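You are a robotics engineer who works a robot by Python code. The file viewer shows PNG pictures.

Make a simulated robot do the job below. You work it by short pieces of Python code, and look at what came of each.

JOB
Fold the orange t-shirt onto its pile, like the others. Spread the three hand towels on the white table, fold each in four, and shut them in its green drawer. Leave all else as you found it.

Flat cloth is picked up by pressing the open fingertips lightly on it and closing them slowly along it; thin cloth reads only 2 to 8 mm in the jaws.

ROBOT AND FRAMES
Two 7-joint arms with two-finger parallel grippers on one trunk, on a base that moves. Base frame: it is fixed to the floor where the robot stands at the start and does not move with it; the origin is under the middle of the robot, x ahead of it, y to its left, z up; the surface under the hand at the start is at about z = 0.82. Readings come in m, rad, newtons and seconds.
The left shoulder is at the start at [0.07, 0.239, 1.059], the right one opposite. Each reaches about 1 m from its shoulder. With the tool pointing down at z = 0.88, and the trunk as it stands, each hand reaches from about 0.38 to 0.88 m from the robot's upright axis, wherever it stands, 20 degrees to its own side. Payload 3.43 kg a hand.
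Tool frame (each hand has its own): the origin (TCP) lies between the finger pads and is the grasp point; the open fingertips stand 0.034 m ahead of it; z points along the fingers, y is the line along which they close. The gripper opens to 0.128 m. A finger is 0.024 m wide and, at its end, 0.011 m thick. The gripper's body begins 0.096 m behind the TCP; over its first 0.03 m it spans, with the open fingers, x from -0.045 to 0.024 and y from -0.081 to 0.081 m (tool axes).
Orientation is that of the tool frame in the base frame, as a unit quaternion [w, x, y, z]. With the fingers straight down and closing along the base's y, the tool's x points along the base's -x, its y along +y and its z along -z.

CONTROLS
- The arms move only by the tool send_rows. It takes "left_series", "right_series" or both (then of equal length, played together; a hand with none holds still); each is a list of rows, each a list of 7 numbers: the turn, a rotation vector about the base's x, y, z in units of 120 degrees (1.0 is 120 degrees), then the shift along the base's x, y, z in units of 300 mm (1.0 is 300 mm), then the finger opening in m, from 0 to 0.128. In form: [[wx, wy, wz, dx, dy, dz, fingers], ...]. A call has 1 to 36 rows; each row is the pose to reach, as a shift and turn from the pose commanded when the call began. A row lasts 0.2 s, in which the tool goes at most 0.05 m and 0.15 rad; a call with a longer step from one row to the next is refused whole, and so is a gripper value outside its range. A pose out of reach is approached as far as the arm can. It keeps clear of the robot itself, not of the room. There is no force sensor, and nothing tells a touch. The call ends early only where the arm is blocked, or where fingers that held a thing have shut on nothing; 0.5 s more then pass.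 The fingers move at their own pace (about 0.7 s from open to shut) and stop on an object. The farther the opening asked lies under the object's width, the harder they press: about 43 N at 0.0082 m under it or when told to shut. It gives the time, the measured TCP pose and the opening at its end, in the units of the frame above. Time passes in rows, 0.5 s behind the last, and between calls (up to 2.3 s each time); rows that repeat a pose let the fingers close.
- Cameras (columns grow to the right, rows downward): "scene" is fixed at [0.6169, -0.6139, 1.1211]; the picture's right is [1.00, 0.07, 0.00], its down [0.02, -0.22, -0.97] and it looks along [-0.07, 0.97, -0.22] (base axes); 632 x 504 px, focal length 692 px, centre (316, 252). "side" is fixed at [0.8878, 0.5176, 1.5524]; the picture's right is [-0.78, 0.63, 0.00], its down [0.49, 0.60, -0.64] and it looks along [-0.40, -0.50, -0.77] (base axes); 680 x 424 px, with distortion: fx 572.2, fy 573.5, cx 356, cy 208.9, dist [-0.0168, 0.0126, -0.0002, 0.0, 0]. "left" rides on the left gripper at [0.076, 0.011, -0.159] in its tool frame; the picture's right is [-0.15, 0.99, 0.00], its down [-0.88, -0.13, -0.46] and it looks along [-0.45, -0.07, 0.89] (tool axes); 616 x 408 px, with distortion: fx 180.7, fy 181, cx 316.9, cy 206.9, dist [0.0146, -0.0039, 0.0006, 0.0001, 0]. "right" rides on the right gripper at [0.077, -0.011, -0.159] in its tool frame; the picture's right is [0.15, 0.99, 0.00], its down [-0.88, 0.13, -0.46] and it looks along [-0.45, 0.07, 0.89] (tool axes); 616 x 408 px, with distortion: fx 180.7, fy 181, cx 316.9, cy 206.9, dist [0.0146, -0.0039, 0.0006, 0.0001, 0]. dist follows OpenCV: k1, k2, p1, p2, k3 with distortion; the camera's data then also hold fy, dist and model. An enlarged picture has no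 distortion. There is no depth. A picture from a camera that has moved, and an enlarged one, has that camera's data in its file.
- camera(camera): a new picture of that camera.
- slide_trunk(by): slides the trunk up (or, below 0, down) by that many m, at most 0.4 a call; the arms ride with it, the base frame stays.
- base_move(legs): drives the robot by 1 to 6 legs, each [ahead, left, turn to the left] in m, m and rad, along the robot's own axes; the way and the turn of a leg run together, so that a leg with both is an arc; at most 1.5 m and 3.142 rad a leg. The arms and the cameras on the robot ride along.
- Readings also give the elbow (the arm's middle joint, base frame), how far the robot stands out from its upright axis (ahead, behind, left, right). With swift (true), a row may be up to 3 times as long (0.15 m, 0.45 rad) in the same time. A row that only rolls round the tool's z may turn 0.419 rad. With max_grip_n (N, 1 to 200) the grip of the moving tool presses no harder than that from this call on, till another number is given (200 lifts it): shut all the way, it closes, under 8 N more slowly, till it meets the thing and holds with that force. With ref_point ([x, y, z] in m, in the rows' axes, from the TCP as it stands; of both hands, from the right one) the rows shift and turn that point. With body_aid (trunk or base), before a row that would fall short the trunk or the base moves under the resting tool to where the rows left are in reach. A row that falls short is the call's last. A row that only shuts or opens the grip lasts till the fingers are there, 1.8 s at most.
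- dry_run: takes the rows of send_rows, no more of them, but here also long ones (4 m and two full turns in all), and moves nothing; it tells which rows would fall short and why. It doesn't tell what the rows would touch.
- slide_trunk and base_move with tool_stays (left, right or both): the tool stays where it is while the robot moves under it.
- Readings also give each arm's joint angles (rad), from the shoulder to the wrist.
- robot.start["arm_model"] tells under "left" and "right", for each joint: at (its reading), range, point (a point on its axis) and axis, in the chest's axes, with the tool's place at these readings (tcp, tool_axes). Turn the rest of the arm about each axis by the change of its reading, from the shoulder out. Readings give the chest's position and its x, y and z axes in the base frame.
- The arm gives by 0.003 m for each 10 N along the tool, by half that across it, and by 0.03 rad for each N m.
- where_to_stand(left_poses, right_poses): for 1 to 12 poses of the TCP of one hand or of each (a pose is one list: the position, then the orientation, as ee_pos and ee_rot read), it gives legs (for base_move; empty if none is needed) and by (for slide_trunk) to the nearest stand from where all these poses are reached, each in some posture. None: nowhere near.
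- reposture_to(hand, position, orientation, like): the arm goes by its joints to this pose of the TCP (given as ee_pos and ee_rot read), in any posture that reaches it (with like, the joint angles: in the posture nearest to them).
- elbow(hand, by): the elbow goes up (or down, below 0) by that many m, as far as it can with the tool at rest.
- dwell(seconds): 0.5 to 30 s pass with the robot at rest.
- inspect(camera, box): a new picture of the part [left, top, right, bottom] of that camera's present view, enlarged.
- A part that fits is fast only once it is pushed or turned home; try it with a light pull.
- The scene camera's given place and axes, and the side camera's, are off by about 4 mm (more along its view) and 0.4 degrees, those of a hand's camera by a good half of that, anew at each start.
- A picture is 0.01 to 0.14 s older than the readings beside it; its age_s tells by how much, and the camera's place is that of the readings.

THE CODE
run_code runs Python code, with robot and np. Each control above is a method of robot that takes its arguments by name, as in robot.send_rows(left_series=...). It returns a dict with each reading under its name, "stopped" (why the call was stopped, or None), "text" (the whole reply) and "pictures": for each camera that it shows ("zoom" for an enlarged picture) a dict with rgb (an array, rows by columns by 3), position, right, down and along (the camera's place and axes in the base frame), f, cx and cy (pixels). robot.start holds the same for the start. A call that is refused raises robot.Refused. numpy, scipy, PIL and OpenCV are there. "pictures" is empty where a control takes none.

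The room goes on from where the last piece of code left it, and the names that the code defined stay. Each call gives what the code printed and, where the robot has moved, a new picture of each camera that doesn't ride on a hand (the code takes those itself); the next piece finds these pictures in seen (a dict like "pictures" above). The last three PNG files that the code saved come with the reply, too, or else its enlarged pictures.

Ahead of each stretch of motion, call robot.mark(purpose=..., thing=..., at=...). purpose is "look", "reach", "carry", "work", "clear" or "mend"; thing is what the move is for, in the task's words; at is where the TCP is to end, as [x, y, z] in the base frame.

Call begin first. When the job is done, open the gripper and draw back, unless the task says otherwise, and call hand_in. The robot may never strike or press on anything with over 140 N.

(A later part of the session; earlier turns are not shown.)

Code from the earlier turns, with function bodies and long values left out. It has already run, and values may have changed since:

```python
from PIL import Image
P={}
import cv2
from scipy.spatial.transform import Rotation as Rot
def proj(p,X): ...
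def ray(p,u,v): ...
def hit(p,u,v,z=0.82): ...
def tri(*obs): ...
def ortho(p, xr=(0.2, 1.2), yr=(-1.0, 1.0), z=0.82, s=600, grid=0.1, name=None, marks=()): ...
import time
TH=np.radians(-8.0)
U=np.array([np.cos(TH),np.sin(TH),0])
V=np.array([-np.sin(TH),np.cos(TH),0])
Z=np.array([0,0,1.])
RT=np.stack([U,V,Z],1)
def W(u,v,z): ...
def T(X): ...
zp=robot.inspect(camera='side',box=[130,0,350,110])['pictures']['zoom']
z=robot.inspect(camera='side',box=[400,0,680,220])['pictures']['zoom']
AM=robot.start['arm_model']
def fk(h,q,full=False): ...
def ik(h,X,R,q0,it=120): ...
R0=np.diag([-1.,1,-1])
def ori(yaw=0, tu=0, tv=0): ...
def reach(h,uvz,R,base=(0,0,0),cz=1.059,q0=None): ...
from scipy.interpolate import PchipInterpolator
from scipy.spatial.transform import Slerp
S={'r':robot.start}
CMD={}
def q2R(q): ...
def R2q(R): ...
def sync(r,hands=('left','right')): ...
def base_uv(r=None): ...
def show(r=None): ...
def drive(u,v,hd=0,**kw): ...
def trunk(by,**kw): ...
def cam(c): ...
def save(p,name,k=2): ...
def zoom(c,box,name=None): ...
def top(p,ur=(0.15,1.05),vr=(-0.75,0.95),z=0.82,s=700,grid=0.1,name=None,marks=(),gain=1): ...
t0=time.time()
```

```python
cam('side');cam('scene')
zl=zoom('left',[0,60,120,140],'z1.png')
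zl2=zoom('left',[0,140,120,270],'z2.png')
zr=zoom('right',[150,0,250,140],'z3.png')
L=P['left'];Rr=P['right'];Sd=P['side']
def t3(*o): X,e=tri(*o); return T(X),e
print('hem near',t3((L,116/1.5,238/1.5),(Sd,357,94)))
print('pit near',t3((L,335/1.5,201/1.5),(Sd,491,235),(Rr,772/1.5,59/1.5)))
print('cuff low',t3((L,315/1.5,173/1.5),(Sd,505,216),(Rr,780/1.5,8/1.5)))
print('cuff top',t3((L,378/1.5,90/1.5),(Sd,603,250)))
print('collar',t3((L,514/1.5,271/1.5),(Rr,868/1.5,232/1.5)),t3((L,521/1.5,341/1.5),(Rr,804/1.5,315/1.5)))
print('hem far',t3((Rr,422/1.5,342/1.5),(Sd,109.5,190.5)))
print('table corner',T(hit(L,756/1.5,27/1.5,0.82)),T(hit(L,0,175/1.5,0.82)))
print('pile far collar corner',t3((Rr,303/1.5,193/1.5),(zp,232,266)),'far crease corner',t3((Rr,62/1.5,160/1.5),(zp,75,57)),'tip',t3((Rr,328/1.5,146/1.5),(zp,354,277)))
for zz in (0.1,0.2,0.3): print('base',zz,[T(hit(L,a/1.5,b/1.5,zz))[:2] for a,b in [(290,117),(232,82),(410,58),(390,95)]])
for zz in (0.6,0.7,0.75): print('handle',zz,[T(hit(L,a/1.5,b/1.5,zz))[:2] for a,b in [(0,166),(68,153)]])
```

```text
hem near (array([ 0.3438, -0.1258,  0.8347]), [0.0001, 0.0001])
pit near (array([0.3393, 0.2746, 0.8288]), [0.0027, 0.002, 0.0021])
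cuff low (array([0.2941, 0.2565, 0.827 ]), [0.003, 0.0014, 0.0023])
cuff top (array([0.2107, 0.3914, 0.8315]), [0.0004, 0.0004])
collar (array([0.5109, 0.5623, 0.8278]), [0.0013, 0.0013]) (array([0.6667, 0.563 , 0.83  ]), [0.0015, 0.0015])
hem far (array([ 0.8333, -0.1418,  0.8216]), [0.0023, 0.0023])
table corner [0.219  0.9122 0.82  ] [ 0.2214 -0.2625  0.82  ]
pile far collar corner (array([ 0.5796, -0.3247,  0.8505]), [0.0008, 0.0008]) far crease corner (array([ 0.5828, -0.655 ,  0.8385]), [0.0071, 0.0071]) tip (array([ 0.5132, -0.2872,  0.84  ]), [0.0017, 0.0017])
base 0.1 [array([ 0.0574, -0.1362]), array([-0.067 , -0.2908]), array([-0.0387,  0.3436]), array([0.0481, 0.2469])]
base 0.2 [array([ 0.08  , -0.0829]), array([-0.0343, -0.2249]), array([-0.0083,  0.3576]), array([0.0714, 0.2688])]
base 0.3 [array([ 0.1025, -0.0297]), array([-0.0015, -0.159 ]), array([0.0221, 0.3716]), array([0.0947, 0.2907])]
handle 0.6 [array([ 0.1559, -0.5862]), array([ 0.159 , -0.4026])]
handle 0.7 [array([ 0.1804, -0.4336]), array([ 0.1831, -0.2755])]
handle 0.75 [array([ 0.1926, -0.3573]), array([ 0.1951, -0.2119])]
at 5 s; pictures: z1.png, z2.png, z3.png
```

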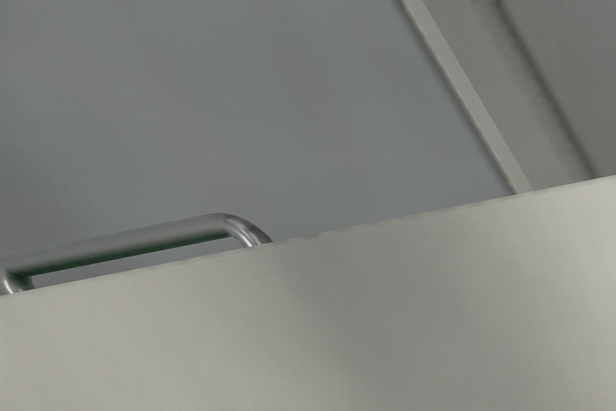

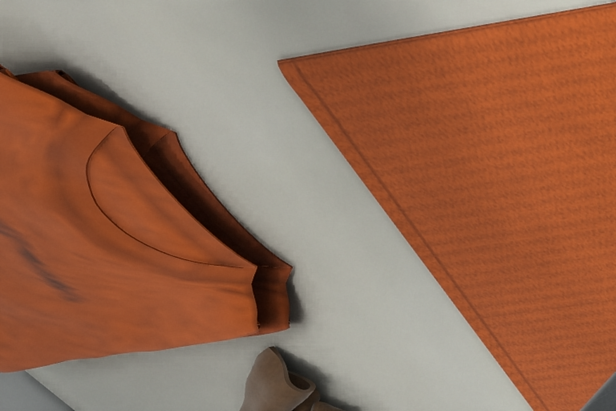

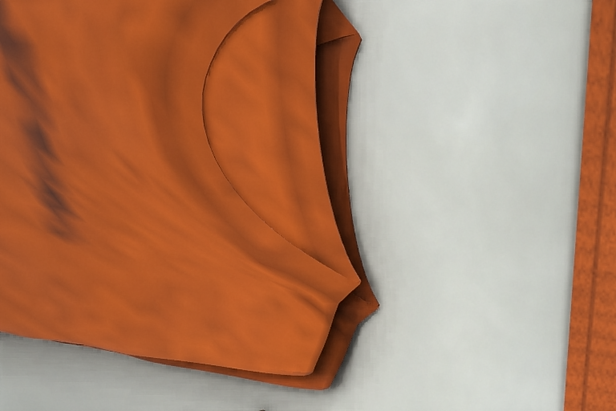

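```python
def torows(h,seq):
    p0,Rc,_=CMD[h]
    return [[*(Rot.from_matrix(R@Rc.T).as_rotvec()/np.radians(120)).tolist(),*((p-p0)/0.3).tolist(),float(np.clip(o,0,0.128))] for p,R,o in seq]
def play(left=None,right=None,dry=False,**kw):
    seqs={h:list(s) for h,s in (('left',left),('right',right)) if s is not None}
    n=max(len(s) for s in seqs.values())
    for s in seqs.values(): s+= [s[-1]]*(n-len(s))
    if dry:
        idx=np.unique(np.linspace(0,n-1,min(n,36)).round().astype(int))
        r=robot.dry_run(**{h+'_series':torows(h,[s[i] for i in idx]) for h,s in seqs.items()},**kw); print(r['text']); return r
    nch=int(np.ceil(n/36)); b=np.linspace(0,n,nch+1).round().astype(int)
    for i,j in zip(b[:-1],b[1:]):
        r=robot.send_rows(**{h+'_series':torows(h,s[i:j]) for h,s in seqs.items()},**kw); S['r']=r
        for h,s in seqs.items(): CMD[h]=[s[j-1][0].copy(),s[j-1][1].copy(),s[j-1][2]]
        bad=r['stopped'] or 'short' in r['text']
        if bad:
            print('!!',r['text']); sync(r,list(seqs)); break
    return r
def K(u,v,z,R=None,o=None): return (W(u,v,z),R,o)
def _curve(h,keys,start=None):
    ks=[tuple(start or CMD[h])]
    for p,R,o in keys: ks.append((ks[-1][0] if p is None else p,ks[-1][1] if R is None else R,ks[-1][2] if o is None else o))
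    return ks
def plan(left=None,right=None,v=0.2,w=0.6,start={},nmin=2,ease=True):
    # keys of both hands are passed together; smooth curve through them, eased at both ends
    KS={h:_curve(h,k,start.get(h)) for h,k in (('left',left),('right',right)) if k is not None}
    m=len(next(iter(KS.values()))); assert all(len(k)==m for k in KS.values())
    d=[max(max(np.linalg.norm(k[i+1][0]-k[i][0])/v,Rot.from_matrix(k[i+1][1]@k[i][1].T).magnitude()/w,0.02) for k in KS.values()) for i in range(m-1)]
    t=np.r_[0,np.cumsum(d)]
    F={}
    for h,k in KS.items():
        F[h]=(PchipInterpolator(t,np.array([RT.T@x[0] for x in k])),Slerp(t,Rot.from_matrix(np.array([x[1] for x in k]))),np.array([x[2] for x in k]))
    n=max(nmin,int(np.ceil(t[-1]/0.2))+(1 if ease else 0))
    while True:
        sp=np.ones(n)
        if ease and n>=3: sp[0]=sp[-1]=0.5
        ts=np.minimum(np.r_[0,np.cumsum(sp)]/sp.sum()*t[-1],t[-1]); out={}; ok=True
        for h,(fp,fr,fo) in F.items():
            ps=fp(ts)@RT.T; rs=fr(ts); os_=np.interp(ts,t,fo)
            if np.linalg.norm(np.diff(ps,axis=0),axis=1).max()>min(0.0485,v*0.2*1.25) or (rs[1:]*rs[:-1].inv()).magnitude().max()>0.145: ok=False
            out[h]=[(ps[i],rs[i].as_matrix(),float(os_[i])) for i in range(1,n+1)]
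        if ok: return out
        n+=1
def chain(*parts):
    # each part: dict of plan() arguments; they are joined into one stream
    out={}; st={}
    for p in parts:
        s=plan(start=st,**p); n0=max([len(x) for x in out.values()]+[0])
        for h,x in s.items():
            cur=out.setdefault(h,[]); cur+=[cur[-1] if cur else tuple(CMD[h])]*(n0-len(cur)); cur+=x; st[h]=x[-1]
    return out
def go(left=None,right=None,dry=False,v=0.2,w=0.6,nmin=2,**kw):
    return play(**plan(left,right,v=v,w=w,nmin=nmin),dry=dry,**kw)
OL=ori(-90);OR=ori(90)
go(left=[K(0.30,0.42,1.0,ori(-60)),K(0.247,0.378,0.854,OL),K(0.45,0.378,1.05),K(0.65,0.378,0.87,ori(-90,-10))],right=[K(0.45,-0.1,1.0,ori(60)),K(0.355,-0.122,0.854,OR),K(0.45,-0.122,0.95),K(0.54,-0.122,0.87,ori(90,-25))],dry=True)
robot.mark(purpose='reach',thing='orange t-shirt',at=W(0.247,0.378,0.856).tolist())
r=go(left=[K(0.247,0.378,0.885,OL,0.045)],right=[K(0.352,-0.122,0.885,OR,0.045)]); show(); print(r['text'])
save(cam('left'),'l.png',1.5); save(cam('right'),'r.png',1.5)
```

```text
every row is in reach
t 9.5 stopped None base [-0.129  0.081 -0.365] chest z 1.2289
  left [0.2449 0.377  0.887 ] cmd [0.247 0.378 0.885] rot err 0.008 open 0.0445 q [ 1.68  1.09 -2.11  2.48  1.24 -1.26 -0.14] elbow [0.16 0.69 1.24]
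  right [ 0.3502 -0.1228  0.8867] cmd [ 0.352 -0.122  0.885] rot err 0.003 open 0.0448 q [ 1.47  0.8  -1.76  2.18  1.35 -1.39 -0.16] elbow [ 0.26 -0.44  1.19]
time: 9.5
left_ee_pos: [0.295, 0.3392, 0.887]
left_ee_rot: [0.002, 0.754, 0.657, -0.003]
left_opening: 0.0445
left_joint angles: [1.677, 1.093, -2.108, 2.478, 1.241, -1.258, -0.141]
left_elbow: [0.259, 0.658, 1.236]
right_ee_pos: [0.3297, -0.1703, 0.8867]
right_ee_rot: [0.001, -0.655, 0.755, -0.001]
right_opening: 0.0448
right_joint angles: [1.47, 0.801, -1.765, 2.18, 1.351, -1.393, -0.164]
right_elbow: [0.195, -0.475, 1.19]
left joints allow a turn about the tool's z of: [2.967, -3.142]
right joints allow a turn about the tool's z of: [3.142, -2.793]
trunk travel left (down, up): [-0.71, 0.23]
robot x, y, heading: [-0.1164, 0.0985, -0.146]
stands out: [0.54, 0.3, 0.68, 0.6]
chest position: [-0.1118, 0.0988, 1.2289]
chest axes: [[0.99, -0.141, -0.0033], [0.141, 0.99, -0.0004], [0.0034, -0.0001, 1.0]]
at 9 s; pictures: scene, side, l.png, r.png
```

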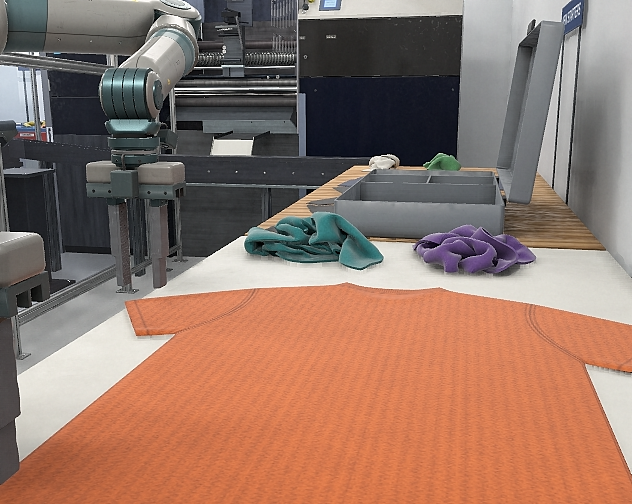

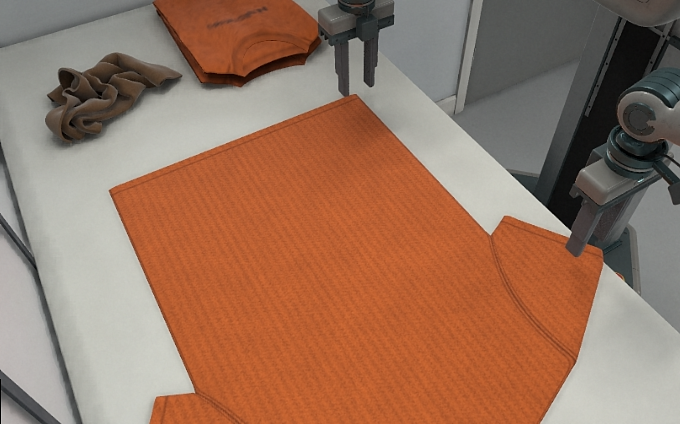

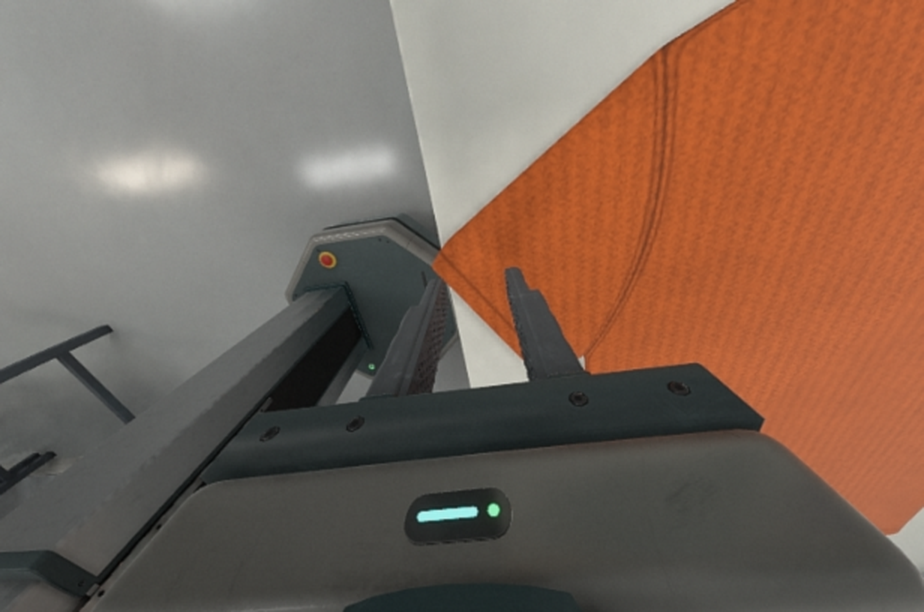

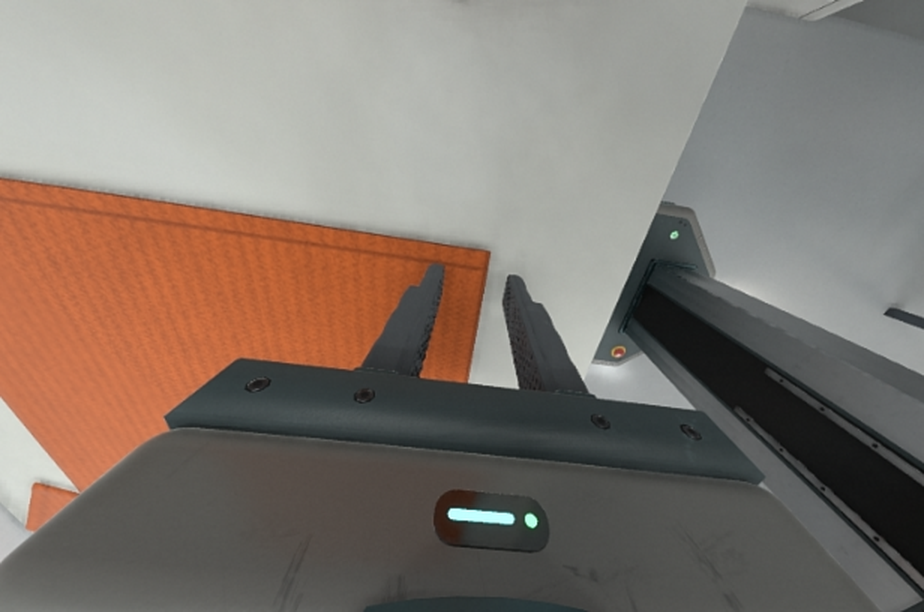

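```python
L2=P['left'];R2=P['right']
print('cuff top',t3((L,378/1.5,90/1.5),(L2,432/1.5,264/1.5)),T(hit(L2,432/1.5,264/1.5,0.824)))
print('shoulder',t3((L,470/1.5,202/1.5),(L2,667/1.5,44/1.5)))
print('hem near',t3((L,116/1.5,238/1.5),(R2,490/1.5,251/1.5)),t3((Sd,357,94),(R2,490/1.5,251/1.5)),T(hit(R2,490/1.5,251/1.5,0.824)))
for zz in (0.815,0.82,0.825): print(zz,'edge L',T(hit(L2,390/1.5,0,zz)),T(hit(L2,470/1.5,385/1.5,zz)),'edge R',T(hit(R2,748/1.5,2/1.5,zz)),T(hit(R2,585/1.5,390/1.5,zz)))
r=robot.camera(camera='scene'); print(r.keys())
def tips(h,r=None):
    r=r or S['r']; p=np.array(r[h+'_ee_pos']); R=q2R(r[h+'_ee_rot']); o=r[h+'_opening']
    return [p+R@np.array([x,s*(o/2+y),0.034]) for s in (-1,1) for x in (-0.012,0.012) for y in (0,0.011)]
def overlay(p,pts,name,k=1):
    im=cv2.resize(p['rgb'],None,fx=k,fy=k,interpolation=cv2.INTER_CUBIC)
    for X in pts:
        u,v=proj(p,X); cv2.circle(im,(int(round((u+.5)*k)),int(round((v+.5)*k))),2,(0,255,0),-1)
    Image.fromarray(im).save(name)
overlay(zoom('scene',[100,250,200,330]),tips('left'),'z1.png')
overlay(zoom('left',[260,140,380,220]),tips('left'),'z2.png')
overlay(zoom('side',[310,50,410,112]),tips('right'),'z3.png')
```

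```text
cuff top (array([0.211 , 0.3922, 0.8331]), [0.0, 0.0]) [0.2091 0.3895 0.824 ]
shoulder (array([0.3753, 0.5   , 0.8338]), [0.0016, 0.0016])
hem near (array([ 0.3424, -0.142 ,  0.8224]), [0.0017, 0.0017]) (array([ 0.338 , -0.1406,  0.8214]), [0.0029, 0.0029]) [ 0.3409 -0.1425  0.824 ]
0.815 edge L [0.2179 0.5498 0.815 ] [0.2189 0.2441 0.815 ] edge R [ 0.2132 -0.3107  0.815 ] [ 2.083e-01 -8.000e-04  8.150e-01]
0.82 edge L [0.2187 0.5477 0.82  ] [0.2197 0.2486 0.82  ] edge R [ 0.2164 -0.3083  0.82  ] [ 0.2116 -0.0051  0.82  ]
0.825 edge L [0.2195 0.5457 0.825 ] [0.2205 0.2532 0.825 ] edge R [ 0.2195 -0.3059  0.825 ] [ 0.2149 -0.0094  0.825 ]
dict_keys(['stopped', 'text', 'taken', 'pictures'])
at 9 s; pictures: z1.png, z2.png, z3.png
```

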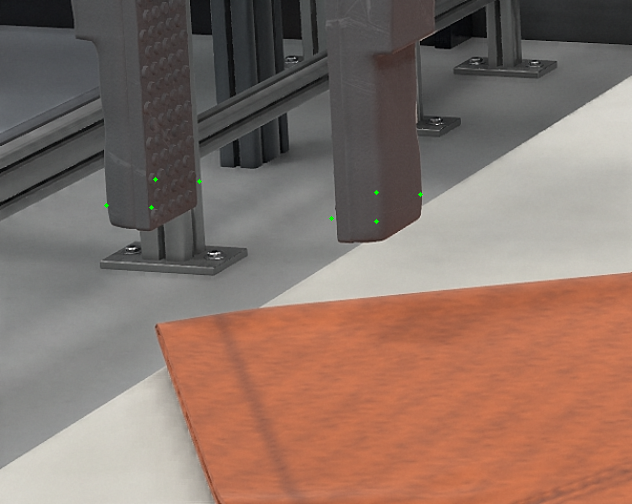

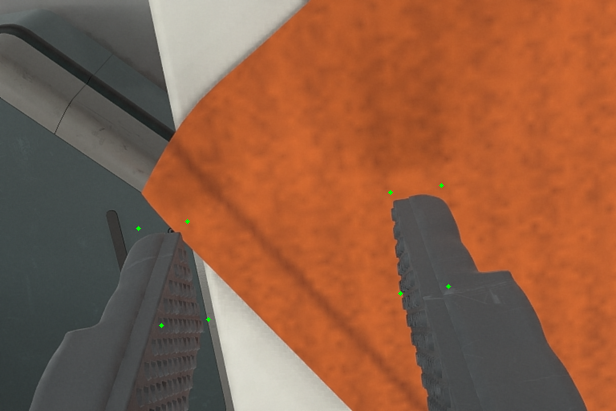

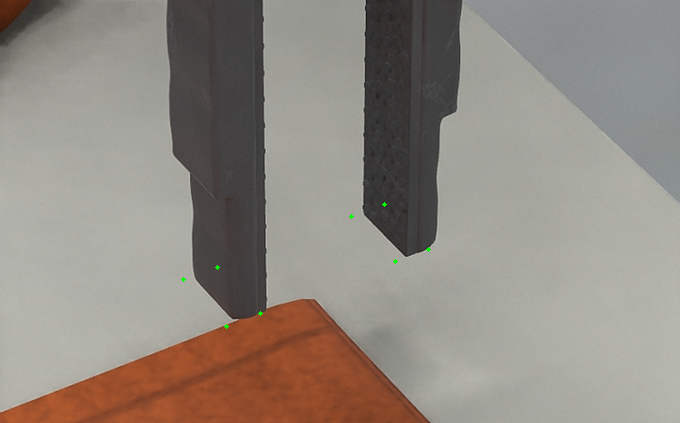

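```python
r=go(left=[K(0.250,0.386,0.866),K(0.250,0.386,0.857)],right=[K(0.364,-0.124,0.866),K(0.364,-0.124,0.857)],v=0.05); show()
zoom('scene',[100,260,200,340],'z1.png'); zoom('side',[310,60,410,122],'z3.png'); zoom('right',[260,140,380,220],'z2.png')
```

```text
t 11.1 stopped None base [-0.129  0.081 -0.365] chest z 1.2289
  left [0.2486 0.3842 0.8583] cmd [0.25  0.386 0.857] rot err 0.008 open 0.0445 q [ 1.61  1.09 -2.13  2.44  1.17 -1.22 -0.16] elbow [0.16 0.69 1.22]
  right [ 0.3624 -0.1253  0.8593] cmd [ 0.364 -0.124  0.857] rot err 0.002 open 0.0448 q [ 1.42  0.79 -1.78  2.12  1.31 -1.36 -0.2 ] elbow [ 0.26 -0.44  1.18]
at 11 s; pictures: scene, side, z1.png, z3.png, z2.png
```

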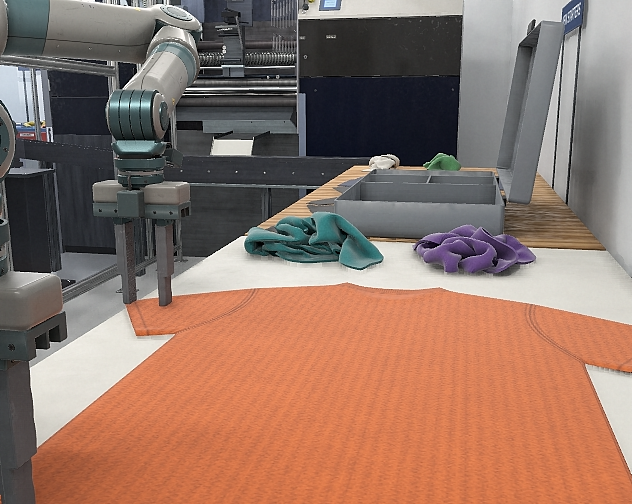

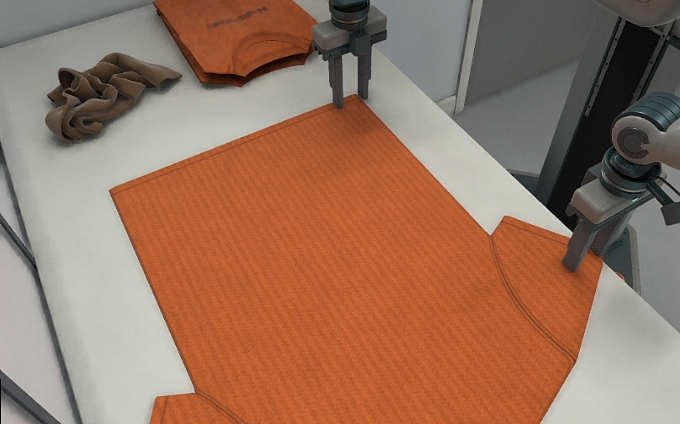

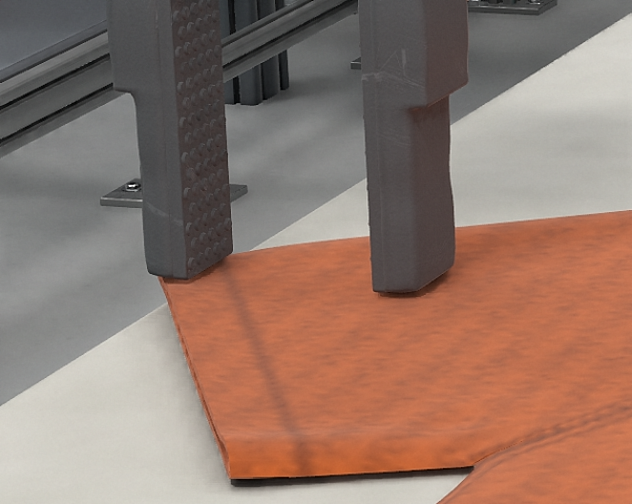

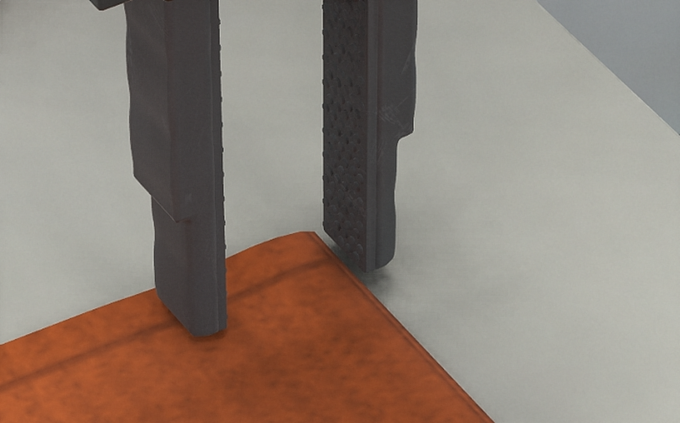

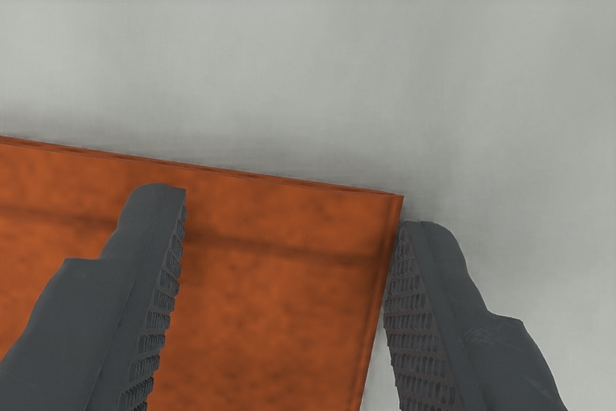

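```python
r=go(left=[K(0.250,0.386,0.851)],right=[K(0.364,-0.124,0.851)],v=0.05,nmin=1); show()
```

```text
t 11.8 stopped None base [-0.129  0.081 -0.365] chest z 1.2293
  left [0.2485 0.3843 0.8563] cmd [0.25  0.386 0.851] rot err 0.008 open 0.0445 q [ 1.61  1.09 -2.13  2.43  1.16 -1.22 -0.16] elbow [0.16 0.69 1.22]
  right [ 0.3621 -0.1253  0.8563] cmd [ 0.364 -0.124  0.851] rot err 0.003 open 0.0448 q [ 1.42  0.79 -1.78  2.11  1.3  -1.36 -0.2 ] elbow [ 0.26 -0.44  1.17]
at 12 s; pictures: scene, side
```

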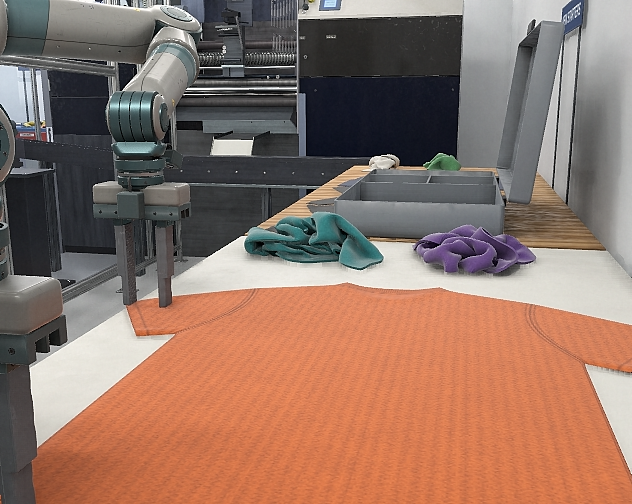

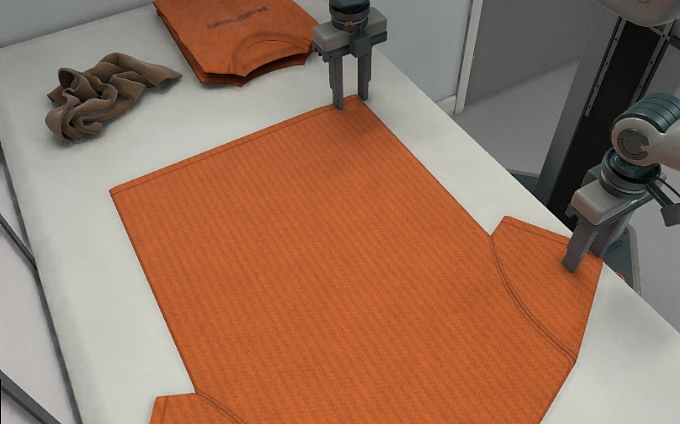

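```python
def closing(h,shift=(0,0),n=6,hold=2,dz=0.001):
    p,R,o=CMD[h]; out=[]
    for i in range(1,n+1):
        f=i/n; out.append((p+W(shift[0]*f,shift[1]*f,dz*f),R,o*(1-f)))
    return out+[out[-1]]*hold
r=play(left=closing('left',(0.018,0)),right=closing('right',(0.018,0))); show()
zoom('scene',[100,260,200,340],'z1.png'); zoom('side',[310,60,410,122],'z3.png'); zoom('right',[260,140,380,220],'z2.png')
```

```text
t 13.4 stopped None base [-0.129  0.081 -0.365] chest z 1.2301
  left [0.2659 0.3838 0.8564] cmd [0.268 0.386 0.852] rot err 0.007 open 0.0034 q [ 1.61  1.08 -2.12  2.38  1.2  -1.21 -0.2 ] elbow [0.17 0.68 1.22]
  right [ 0.3794 -0.1245  0.8564] cmd [ 0.382 -0.124  0.852] rot err 0.004 open 0.0034 q [ 1.43  0.77 -1.79  2.06  1.32 -1.34 -0.24] elbow [ 0.27 -0.43  1.18]
at 14 s; pictures: scene, side, z1.png, z3.png, z2.png
```

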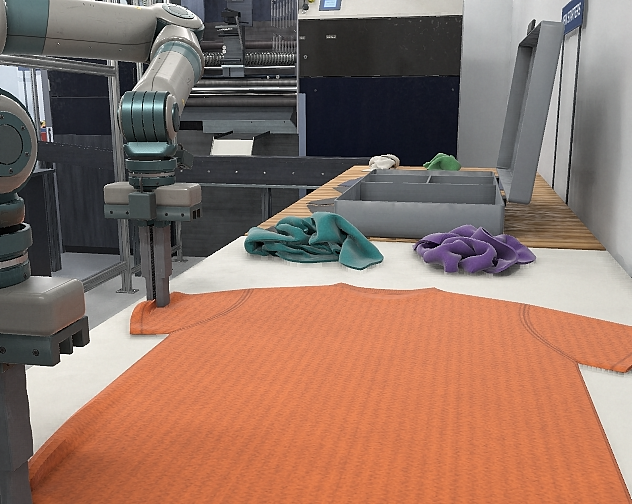

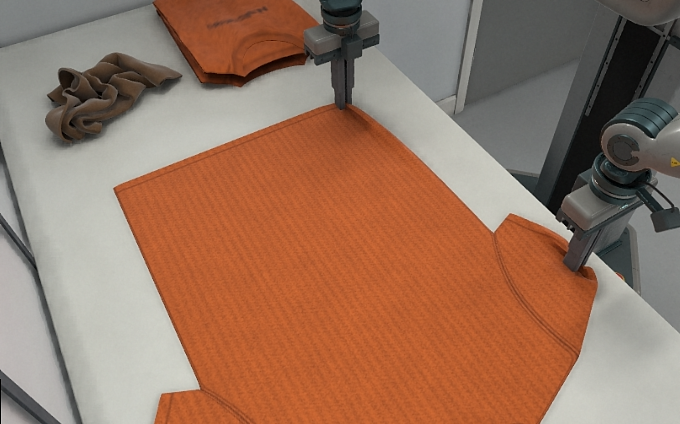

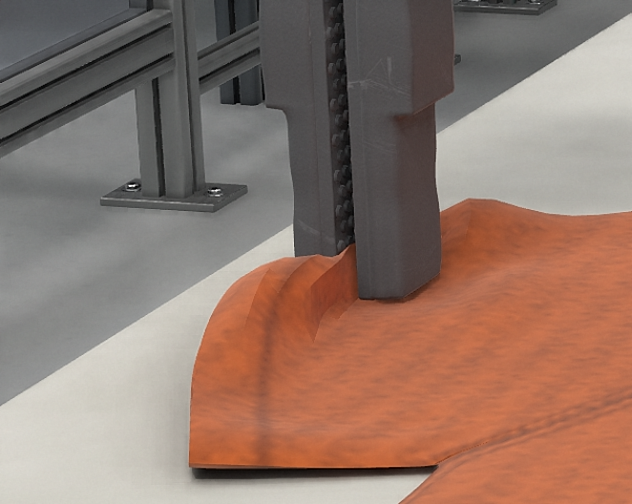

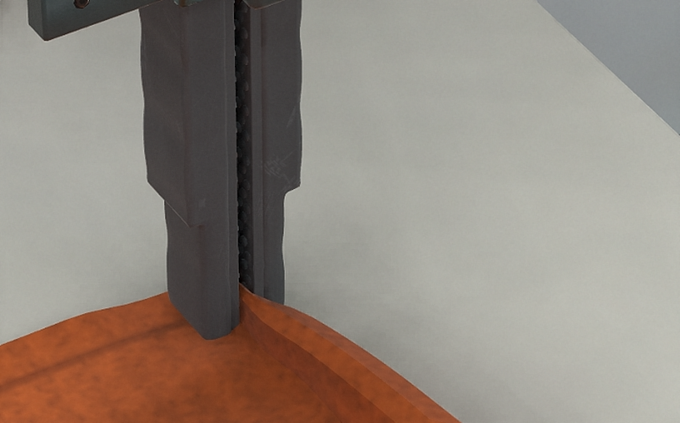

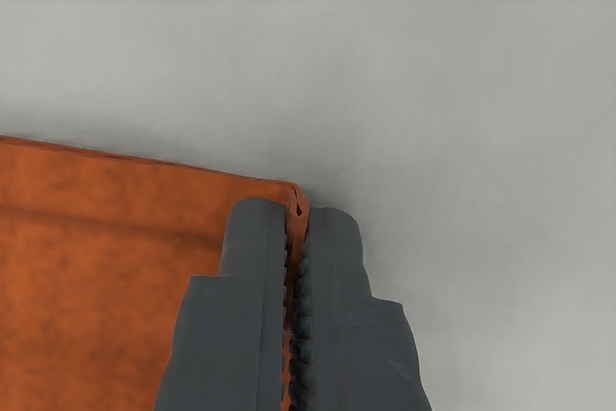

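```python
cam('side'); print(T(hit(P['side'],114,188,0.824)),T(hit(P['side'],201,389,0.824)))
def KT(u,v,z,R,o=None): return (W(u,v,z)-R[:,2]*0.034,R,o)
def arc(u0,u1,v0,v1,Rf,zend=0.842,k=0.9,z0=0.823,angs=(25,55,90,125,155,180)):
    c=(u0+u1)/2; r=(u1-u0)/2; out=[]
    for a in angs:
        f=a/180; out.append(KT(c-r*np.cos(np.radians(a)),v0+(v1-v0)*f,z0+(zend-z0)*f+k*abs(r)*np.sin(np.radians(a)),Rf(f)))
    return out
kl=arc(0.268,0.600,0.386,0.386,lambda f:ori(-90,-22*f),k=0.85)
kr=arc(0.382,0.492,-0.124,-0.124,lambda f:ori(90,-30*f),k=0.95)
go(left=kl,right=kr,dry=True)
robot.mark(purpose='work',thing='orange t-shirt',at=kl[-1][0].tolist())
r=go(left=kl,right=kr,v=0.15); show()
zoom('scene',[100,230,480,504],'z1.png'); top(cam('side'),name='o1.png',vr=(-0.3,0.7),s=900,z=0.828)
```

```text
[ 0.8234 -0.1385  0.824 ] [0.8266 0.2741 0.824 ]
left hand would fall short: row 14 (row 14: the arm is stretched; short by 0.004 m and 0.0 rad; the last pose is in reach with the trunk moved by -0.05 m; with body_aid the robot looks for a place from which the rows are in reach)
!! time: 17.8
left_ee_pos: [0.6621, 0.2943, 0.8795]
left_ee_rot: [-0.141, 0.741, 0.644, -0.125]
left_opening: 0.0034
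left_joint angles: [1.433, 0.127, -2.161, 0.117, 2.154, -1.74, -1.6]
left_elbow: [0.409, 0.294, 1.153]
left hand out of reach, approached as far as the arm can: row 18 (row 18: the arm is stretched; short by 0.005 m and 0.0 rad)
right_ee_pos: [0.4844, -0.1952, 0.8739]
right_ee_rot: [-0.168, -0.633, 0.73, 0.194]
right_opening: 0.0032
right_joint angles: [1.431, 0.412, -1.735, 1.065, 1.876, -1.726, -0.922]
right_elbow: [0.296, -0.345, 1.168]
left joints allow a turn about the tool's z of: [1.396, -4.538]
right joints allow a turn about the tool's z of: [4.189, -2.094]
trunk travel left (down, up): [-0.71, 0.23]
robot x, y, heading: [-0.1164, 0.0985, -0.146]
stands out: [0.88, 0.3, 0.4, 0.46]
chest position: [-0.1097, 0.0977, 1.2302]
chest axes: [[0.99, -0.141, -0.0052], [0.141, 0.99, 0.0002], [0.0051, -0.0009, 1.0]]
t 17.8 stopped None base [-0.129  0.081 -0.365] chest z 1.2302
  left [0.6147 0.3836 0.8795] cmd [0.6147 0.3836 0.8795] rot err 0.000 open 0.0034 q [ 1.43  0.13 -2.16  0.12  2.15 -1.74 -1.6 ] elbow [0.36 0.35 1.15]
  right [ 0.5069 -0.1259  0.8739] cmd [ 0.5069 -0.1259  0.8739] rot err 0.000 open 0.0032 q [ 1.43  0.41 -1.74  1.06  1.88 -1.73 -0.92] elbow [ 0.34 -0.3   1.17]
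at 18 s; pictures: scene, side, z1.png, o1.png
```

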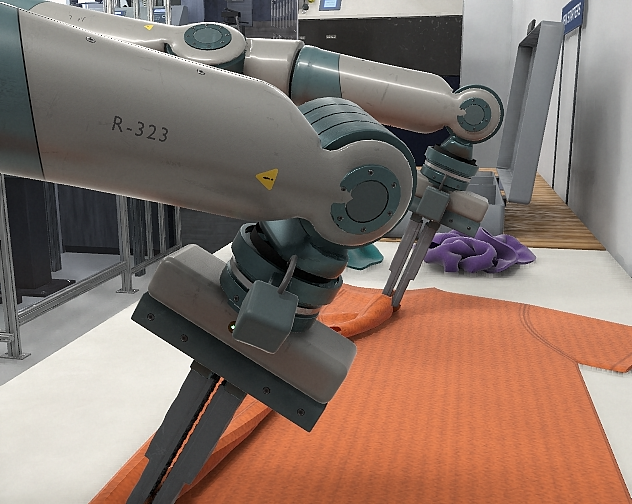

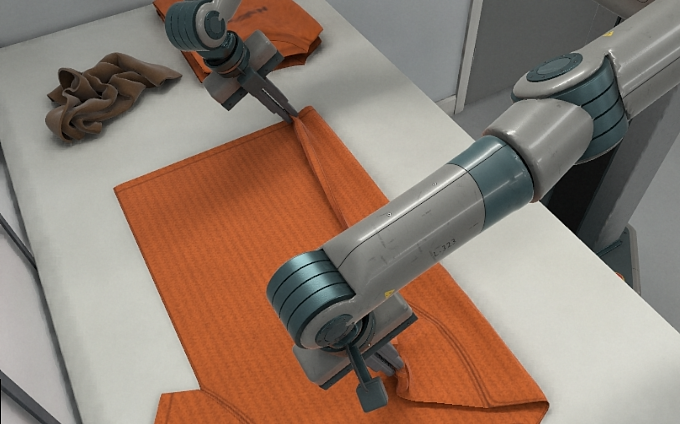

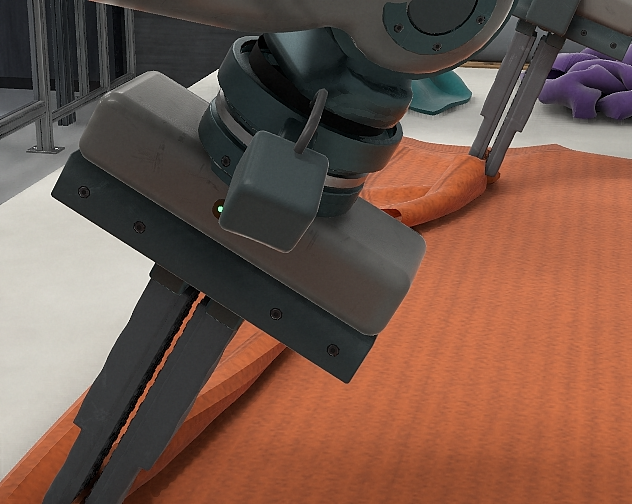

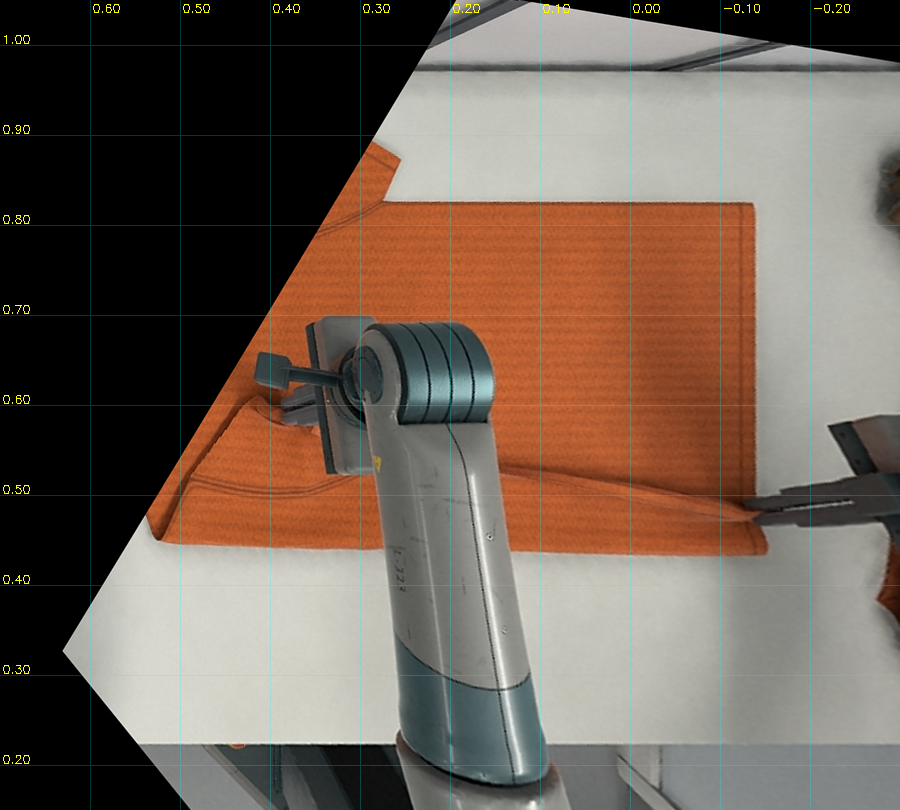

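```python
robot.mark(purpose='clear',thing='orange t-shirt',at=W(0.64,0.385,0.96).tolist())
s=chain(dict(left=[(None,None,0.03)],right=[(None,None,0.03)],nmin=2,ease=False),
        dict(left=[KT(0.625,0.384,0.865,ori(-90,-12),0.04),KT(0.64,0.384,0.93,ori(-90,0),0.045)],right=[KT(0.52,-0.124,0.862,ori(90,-22),0.04),KT(0.60,-0.124,0.93,ori(90,0),0.045)],v=0.12))
r=play(**s); show()
save(cam('left'),'l.png',1.5); save(cam('right'),'r.png',1.5); top(cam('side'),name='o1.png',vr=(-0.3,0.7),s=900,z=0.828)
```

```text
t 26.2 stopped None base [-0.129  0.081 -0.365] chest z 1.2292
  left [0.6352 0.3844 0.9648] cmd [0.64  0.384 0.964] rot err 0.005 open 0.0453 q [ 1.78  0.51 -2.12  1.09  1.94 -1.27 -1.09] elbow [0.32 0.5  1.29]
  right [ 0.601  -0.1239  0.9638] cmd [ 0.6   -0.124  0.964] rot err 0.007 open 0.0451 q [ 1.6   0.5  -1.71  1.27  1.64 -1.46 -0.8 ] elbow [ 0.33 -0.33  1.24]
at 26 s; pictures: scene, side, l.png, r.png, o1.png
```

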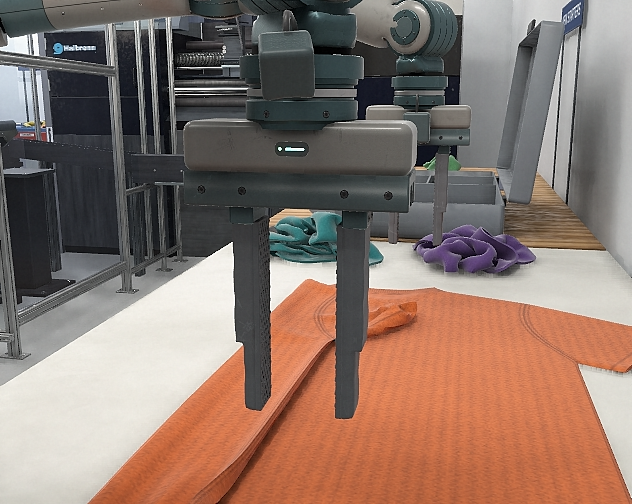

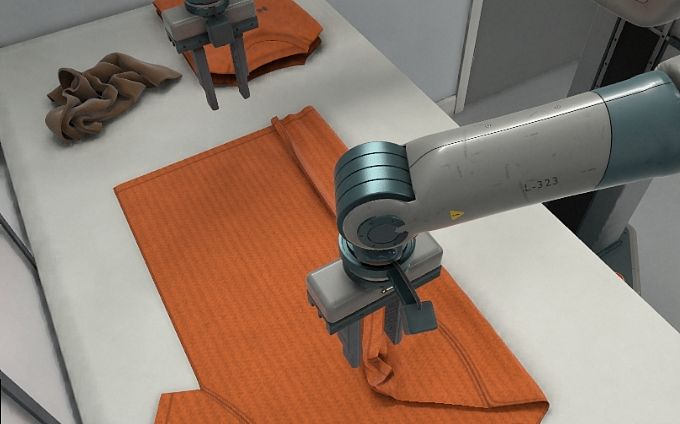

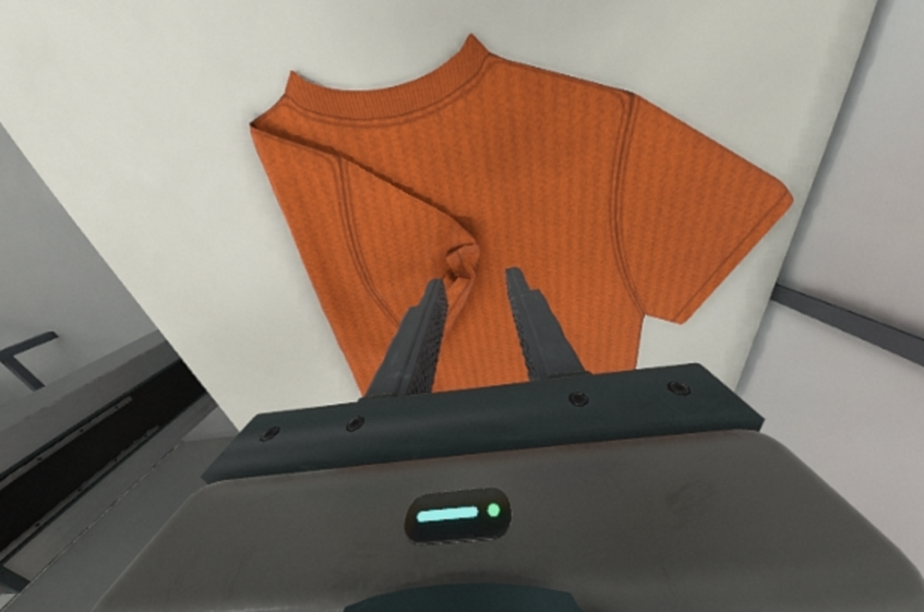

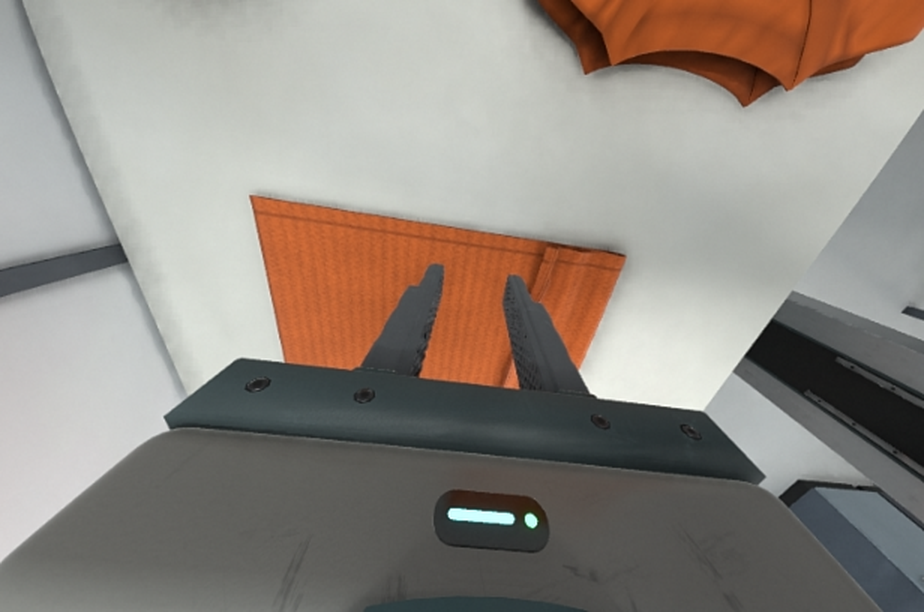

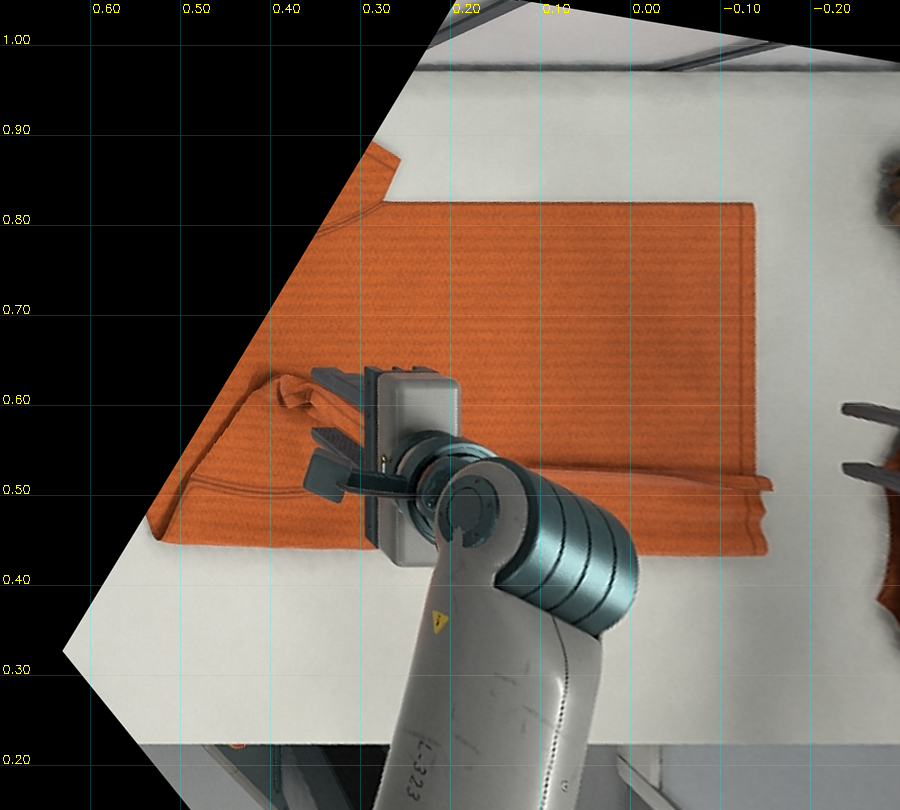

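```python
zoom('left',[250,120,370,230],'z1.png'); zoom('scene',[290,270,450,370],'z2.png'); zoom('side',[250,95,360,190],'z3.png')
L3=P['left'];R3=P['right']
for n,q in dict(cufftop=(793,200),cuffround=(786,185),cufflow=(682,323),pit=(645,316),sh=(633,93),tipfar=(472,34),tipnear=(292,71),crease=(250,122)).items(): print(n,T(hit(L3,q[0]/1.5,q[1]/1.5,0.825)))
for n,q in dict(hemfar=(249,195),crease=(626,255),flap=(546,243)).items(): print(n,T(hit(R3,q[0]/1.5,q[1]/1.5,0.825)))
for zz in (0.15,0.25): print('base',zz,[T(hit(L2,a/1.5,b/1.5,zz))[:2] for a,b in [(458,335),(400,216),(325,226),(287,295),(440,250)]])
```

```text
cufftop [0.9622 0.3882 0.825 ]
cuffround [0.9501 0.404  0.825 ]
cufflow [0.8794 0.2551 0.825 ]
pit [0.8323 0.272  0.825 ]
sh [0.7914 0.5012 0.825 ]
tipfar [0.6575 0.5593 0.825 ]
tipnear [0.5027 0.5579 0.825 ]
crease [0.4491 0.5293 0.825 ]
hemfar [ 0.8322 -0.1445  0.825 ]
crease [ 0.4323 -0.1418  0.825 ]
flap [ 0.5242 -0.1419  0.825 ]
base 0.15 [array([ 0.1063, -0.1028]), array([0.0024, 0.3594]), array([-0.2423,  0.3637]), array([-0.472,  0.154]), array([0.1049, 0.2357])]
base 0.25 [array([ 0.1229, -0.0406]), array([0.0306, 0.37  ]), array([-0.1868,  0.3738]), array([-0.3908,  0.1876]), array([0.1217, 0.2601])]
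at 26 s; pictures: z1.png, z2.png, z3.png
```

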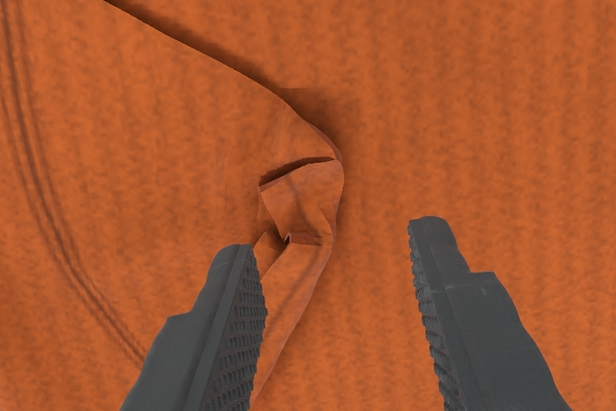

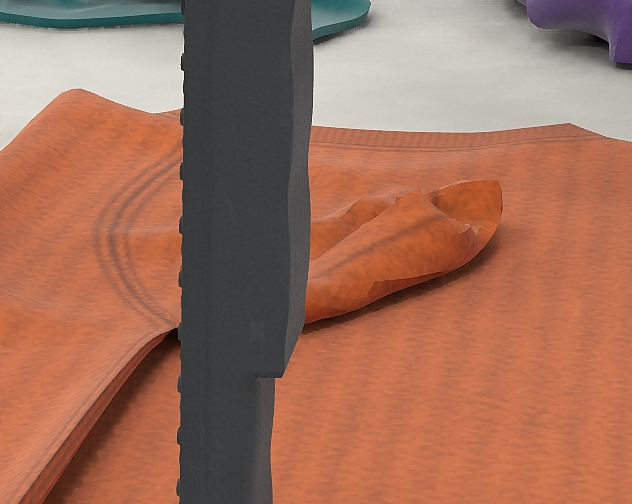

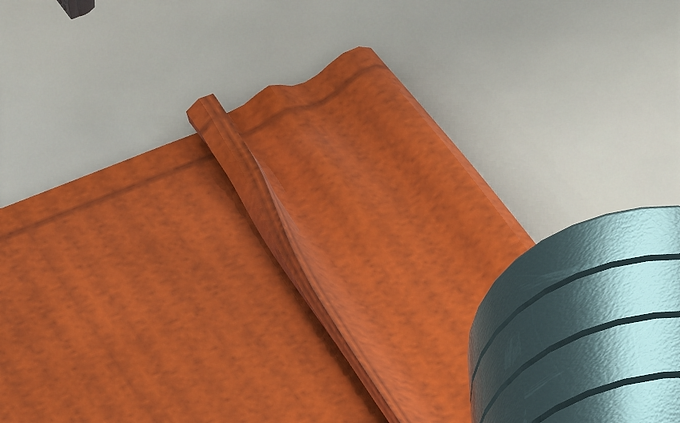

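```python
za=zoom('left',[250,120,370,230]); zb=zoom('scene',[290,270,450,370]); zc=zoom('side',[250,95,360,190]); zd=zoom('side',[340,340,440,420],'z1.png'); ze=zoom('right',[330,140,430,220],'z2.png')
print(t3((za,335,158),(zb,499,181)),t3((za,288,238),(zb,420,190)),t3((za,332,236),(zb,470,230)))
for zz in (0.835,0.845): print(zz,[T(hit(za,*q,zz)) for q in [(260,186),(335,158),(288,238),(332,240)]])
print([T(hit(zc,*q,0.835)) for q in [(190,112),(213,96),(226,113),(250,155),(290,250)]])
```

```text
(array([0.6391, 0.3954, 0.8418]), [0.002, 0.002]) (array([0.6144, 0.3653, 0.8463]), [0.0022, 0.0022]) (array([0.6324, 0.3595, 0.835 ]), [0.0018, 0.0018])
0.835 [array([0.6029, 0.3864, 0.835 ]), array([0.6368, 0.3937, 0.835 ]), array([0.6108, 0.3612, 0.835 ]), array([0.6302, 0.3574, 0.835 ])]
0.845 [array([0.6043, 0.389 , 0.845 ]), array([0.6371, 0.396 , 0.845 ]), array([0.612 , 0.3647, 0.845 ]), array([0.6308, 0.361 , 0.845 ])]
[array([ 0.521 , -0.1435,  0.835 ]), array([ 0.5083, -0.1476,  0.835 ]), array([ 0.5083, -0.1351,  0.835 ]), array([ 0.5114, -0.1066,  0.835 ]), array([ 0.5228, -0.0481,  0.835 ])]
at 26 s; pictures: z1.png, z2.png
```

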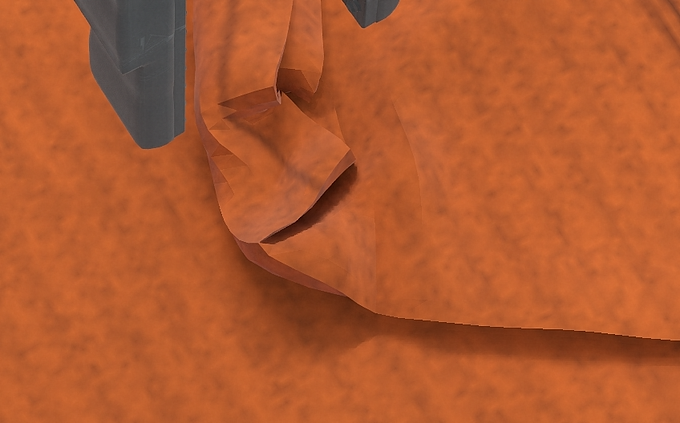

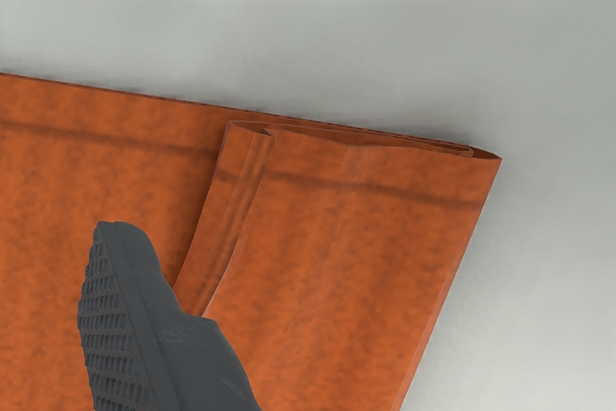

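```python
robot.mark(purpose='work',thing='orange t-shirt',at=W(0.70,0.378,0.88).tolist())
RL=ori(-90,18)
s=chain(dict(left=[KT(0.600,0.376,0.875,RL),KT(0.608,0.376,0.8435,RL)],right=[KT(0.505,-0.122,0.865,OR),KT(0.510,-0.122,0.8315,OR)],v=0.18),
        dict(left=[KT(0.66,0.378,0.8425,RL),KT(0.70,0.38,0.841,RL),KT(0.715,0.385,0.90,ori(-90,12))],right=[KT(0.54,-0.122,0.8315,OR),KT(0.575,-0.122,0.8315,OR),KT(0.61,-0.122,0.90,OR)],v=0.1))
play(**s,dry=True)
r=play(**s); show()
zoom('left',[200,110,380,230],'z1.png'); zoom('side',[250,95,360,190],'z3.png')
```

```text
every row is in reach
t 30.0 stopped None base [-0.129  0.081 -0.365] chest z 1.2306
  left [0.7039 0.3858 0.9333] cmd [0.7079 0.385  0.9333] rot err 0.003 open 0.0453 q [ 1.64  0.48 -1.98  0.95  1.75 -1.11 -1.12] elbow [0.34 0.49 1.25]
  right [ 0.6109 -0.1215  0.933 ] cmd [ 0.61  -0.122  0.934] rot err 0.008 open 0.0451 q [ 1.56  0.46 -1.72  1.21  1.62 -1.43 -0.83] elbow [ 0.34 -0.32  1.22]
at 30 s; pictures: scene, side, z1.png, z3.png
```

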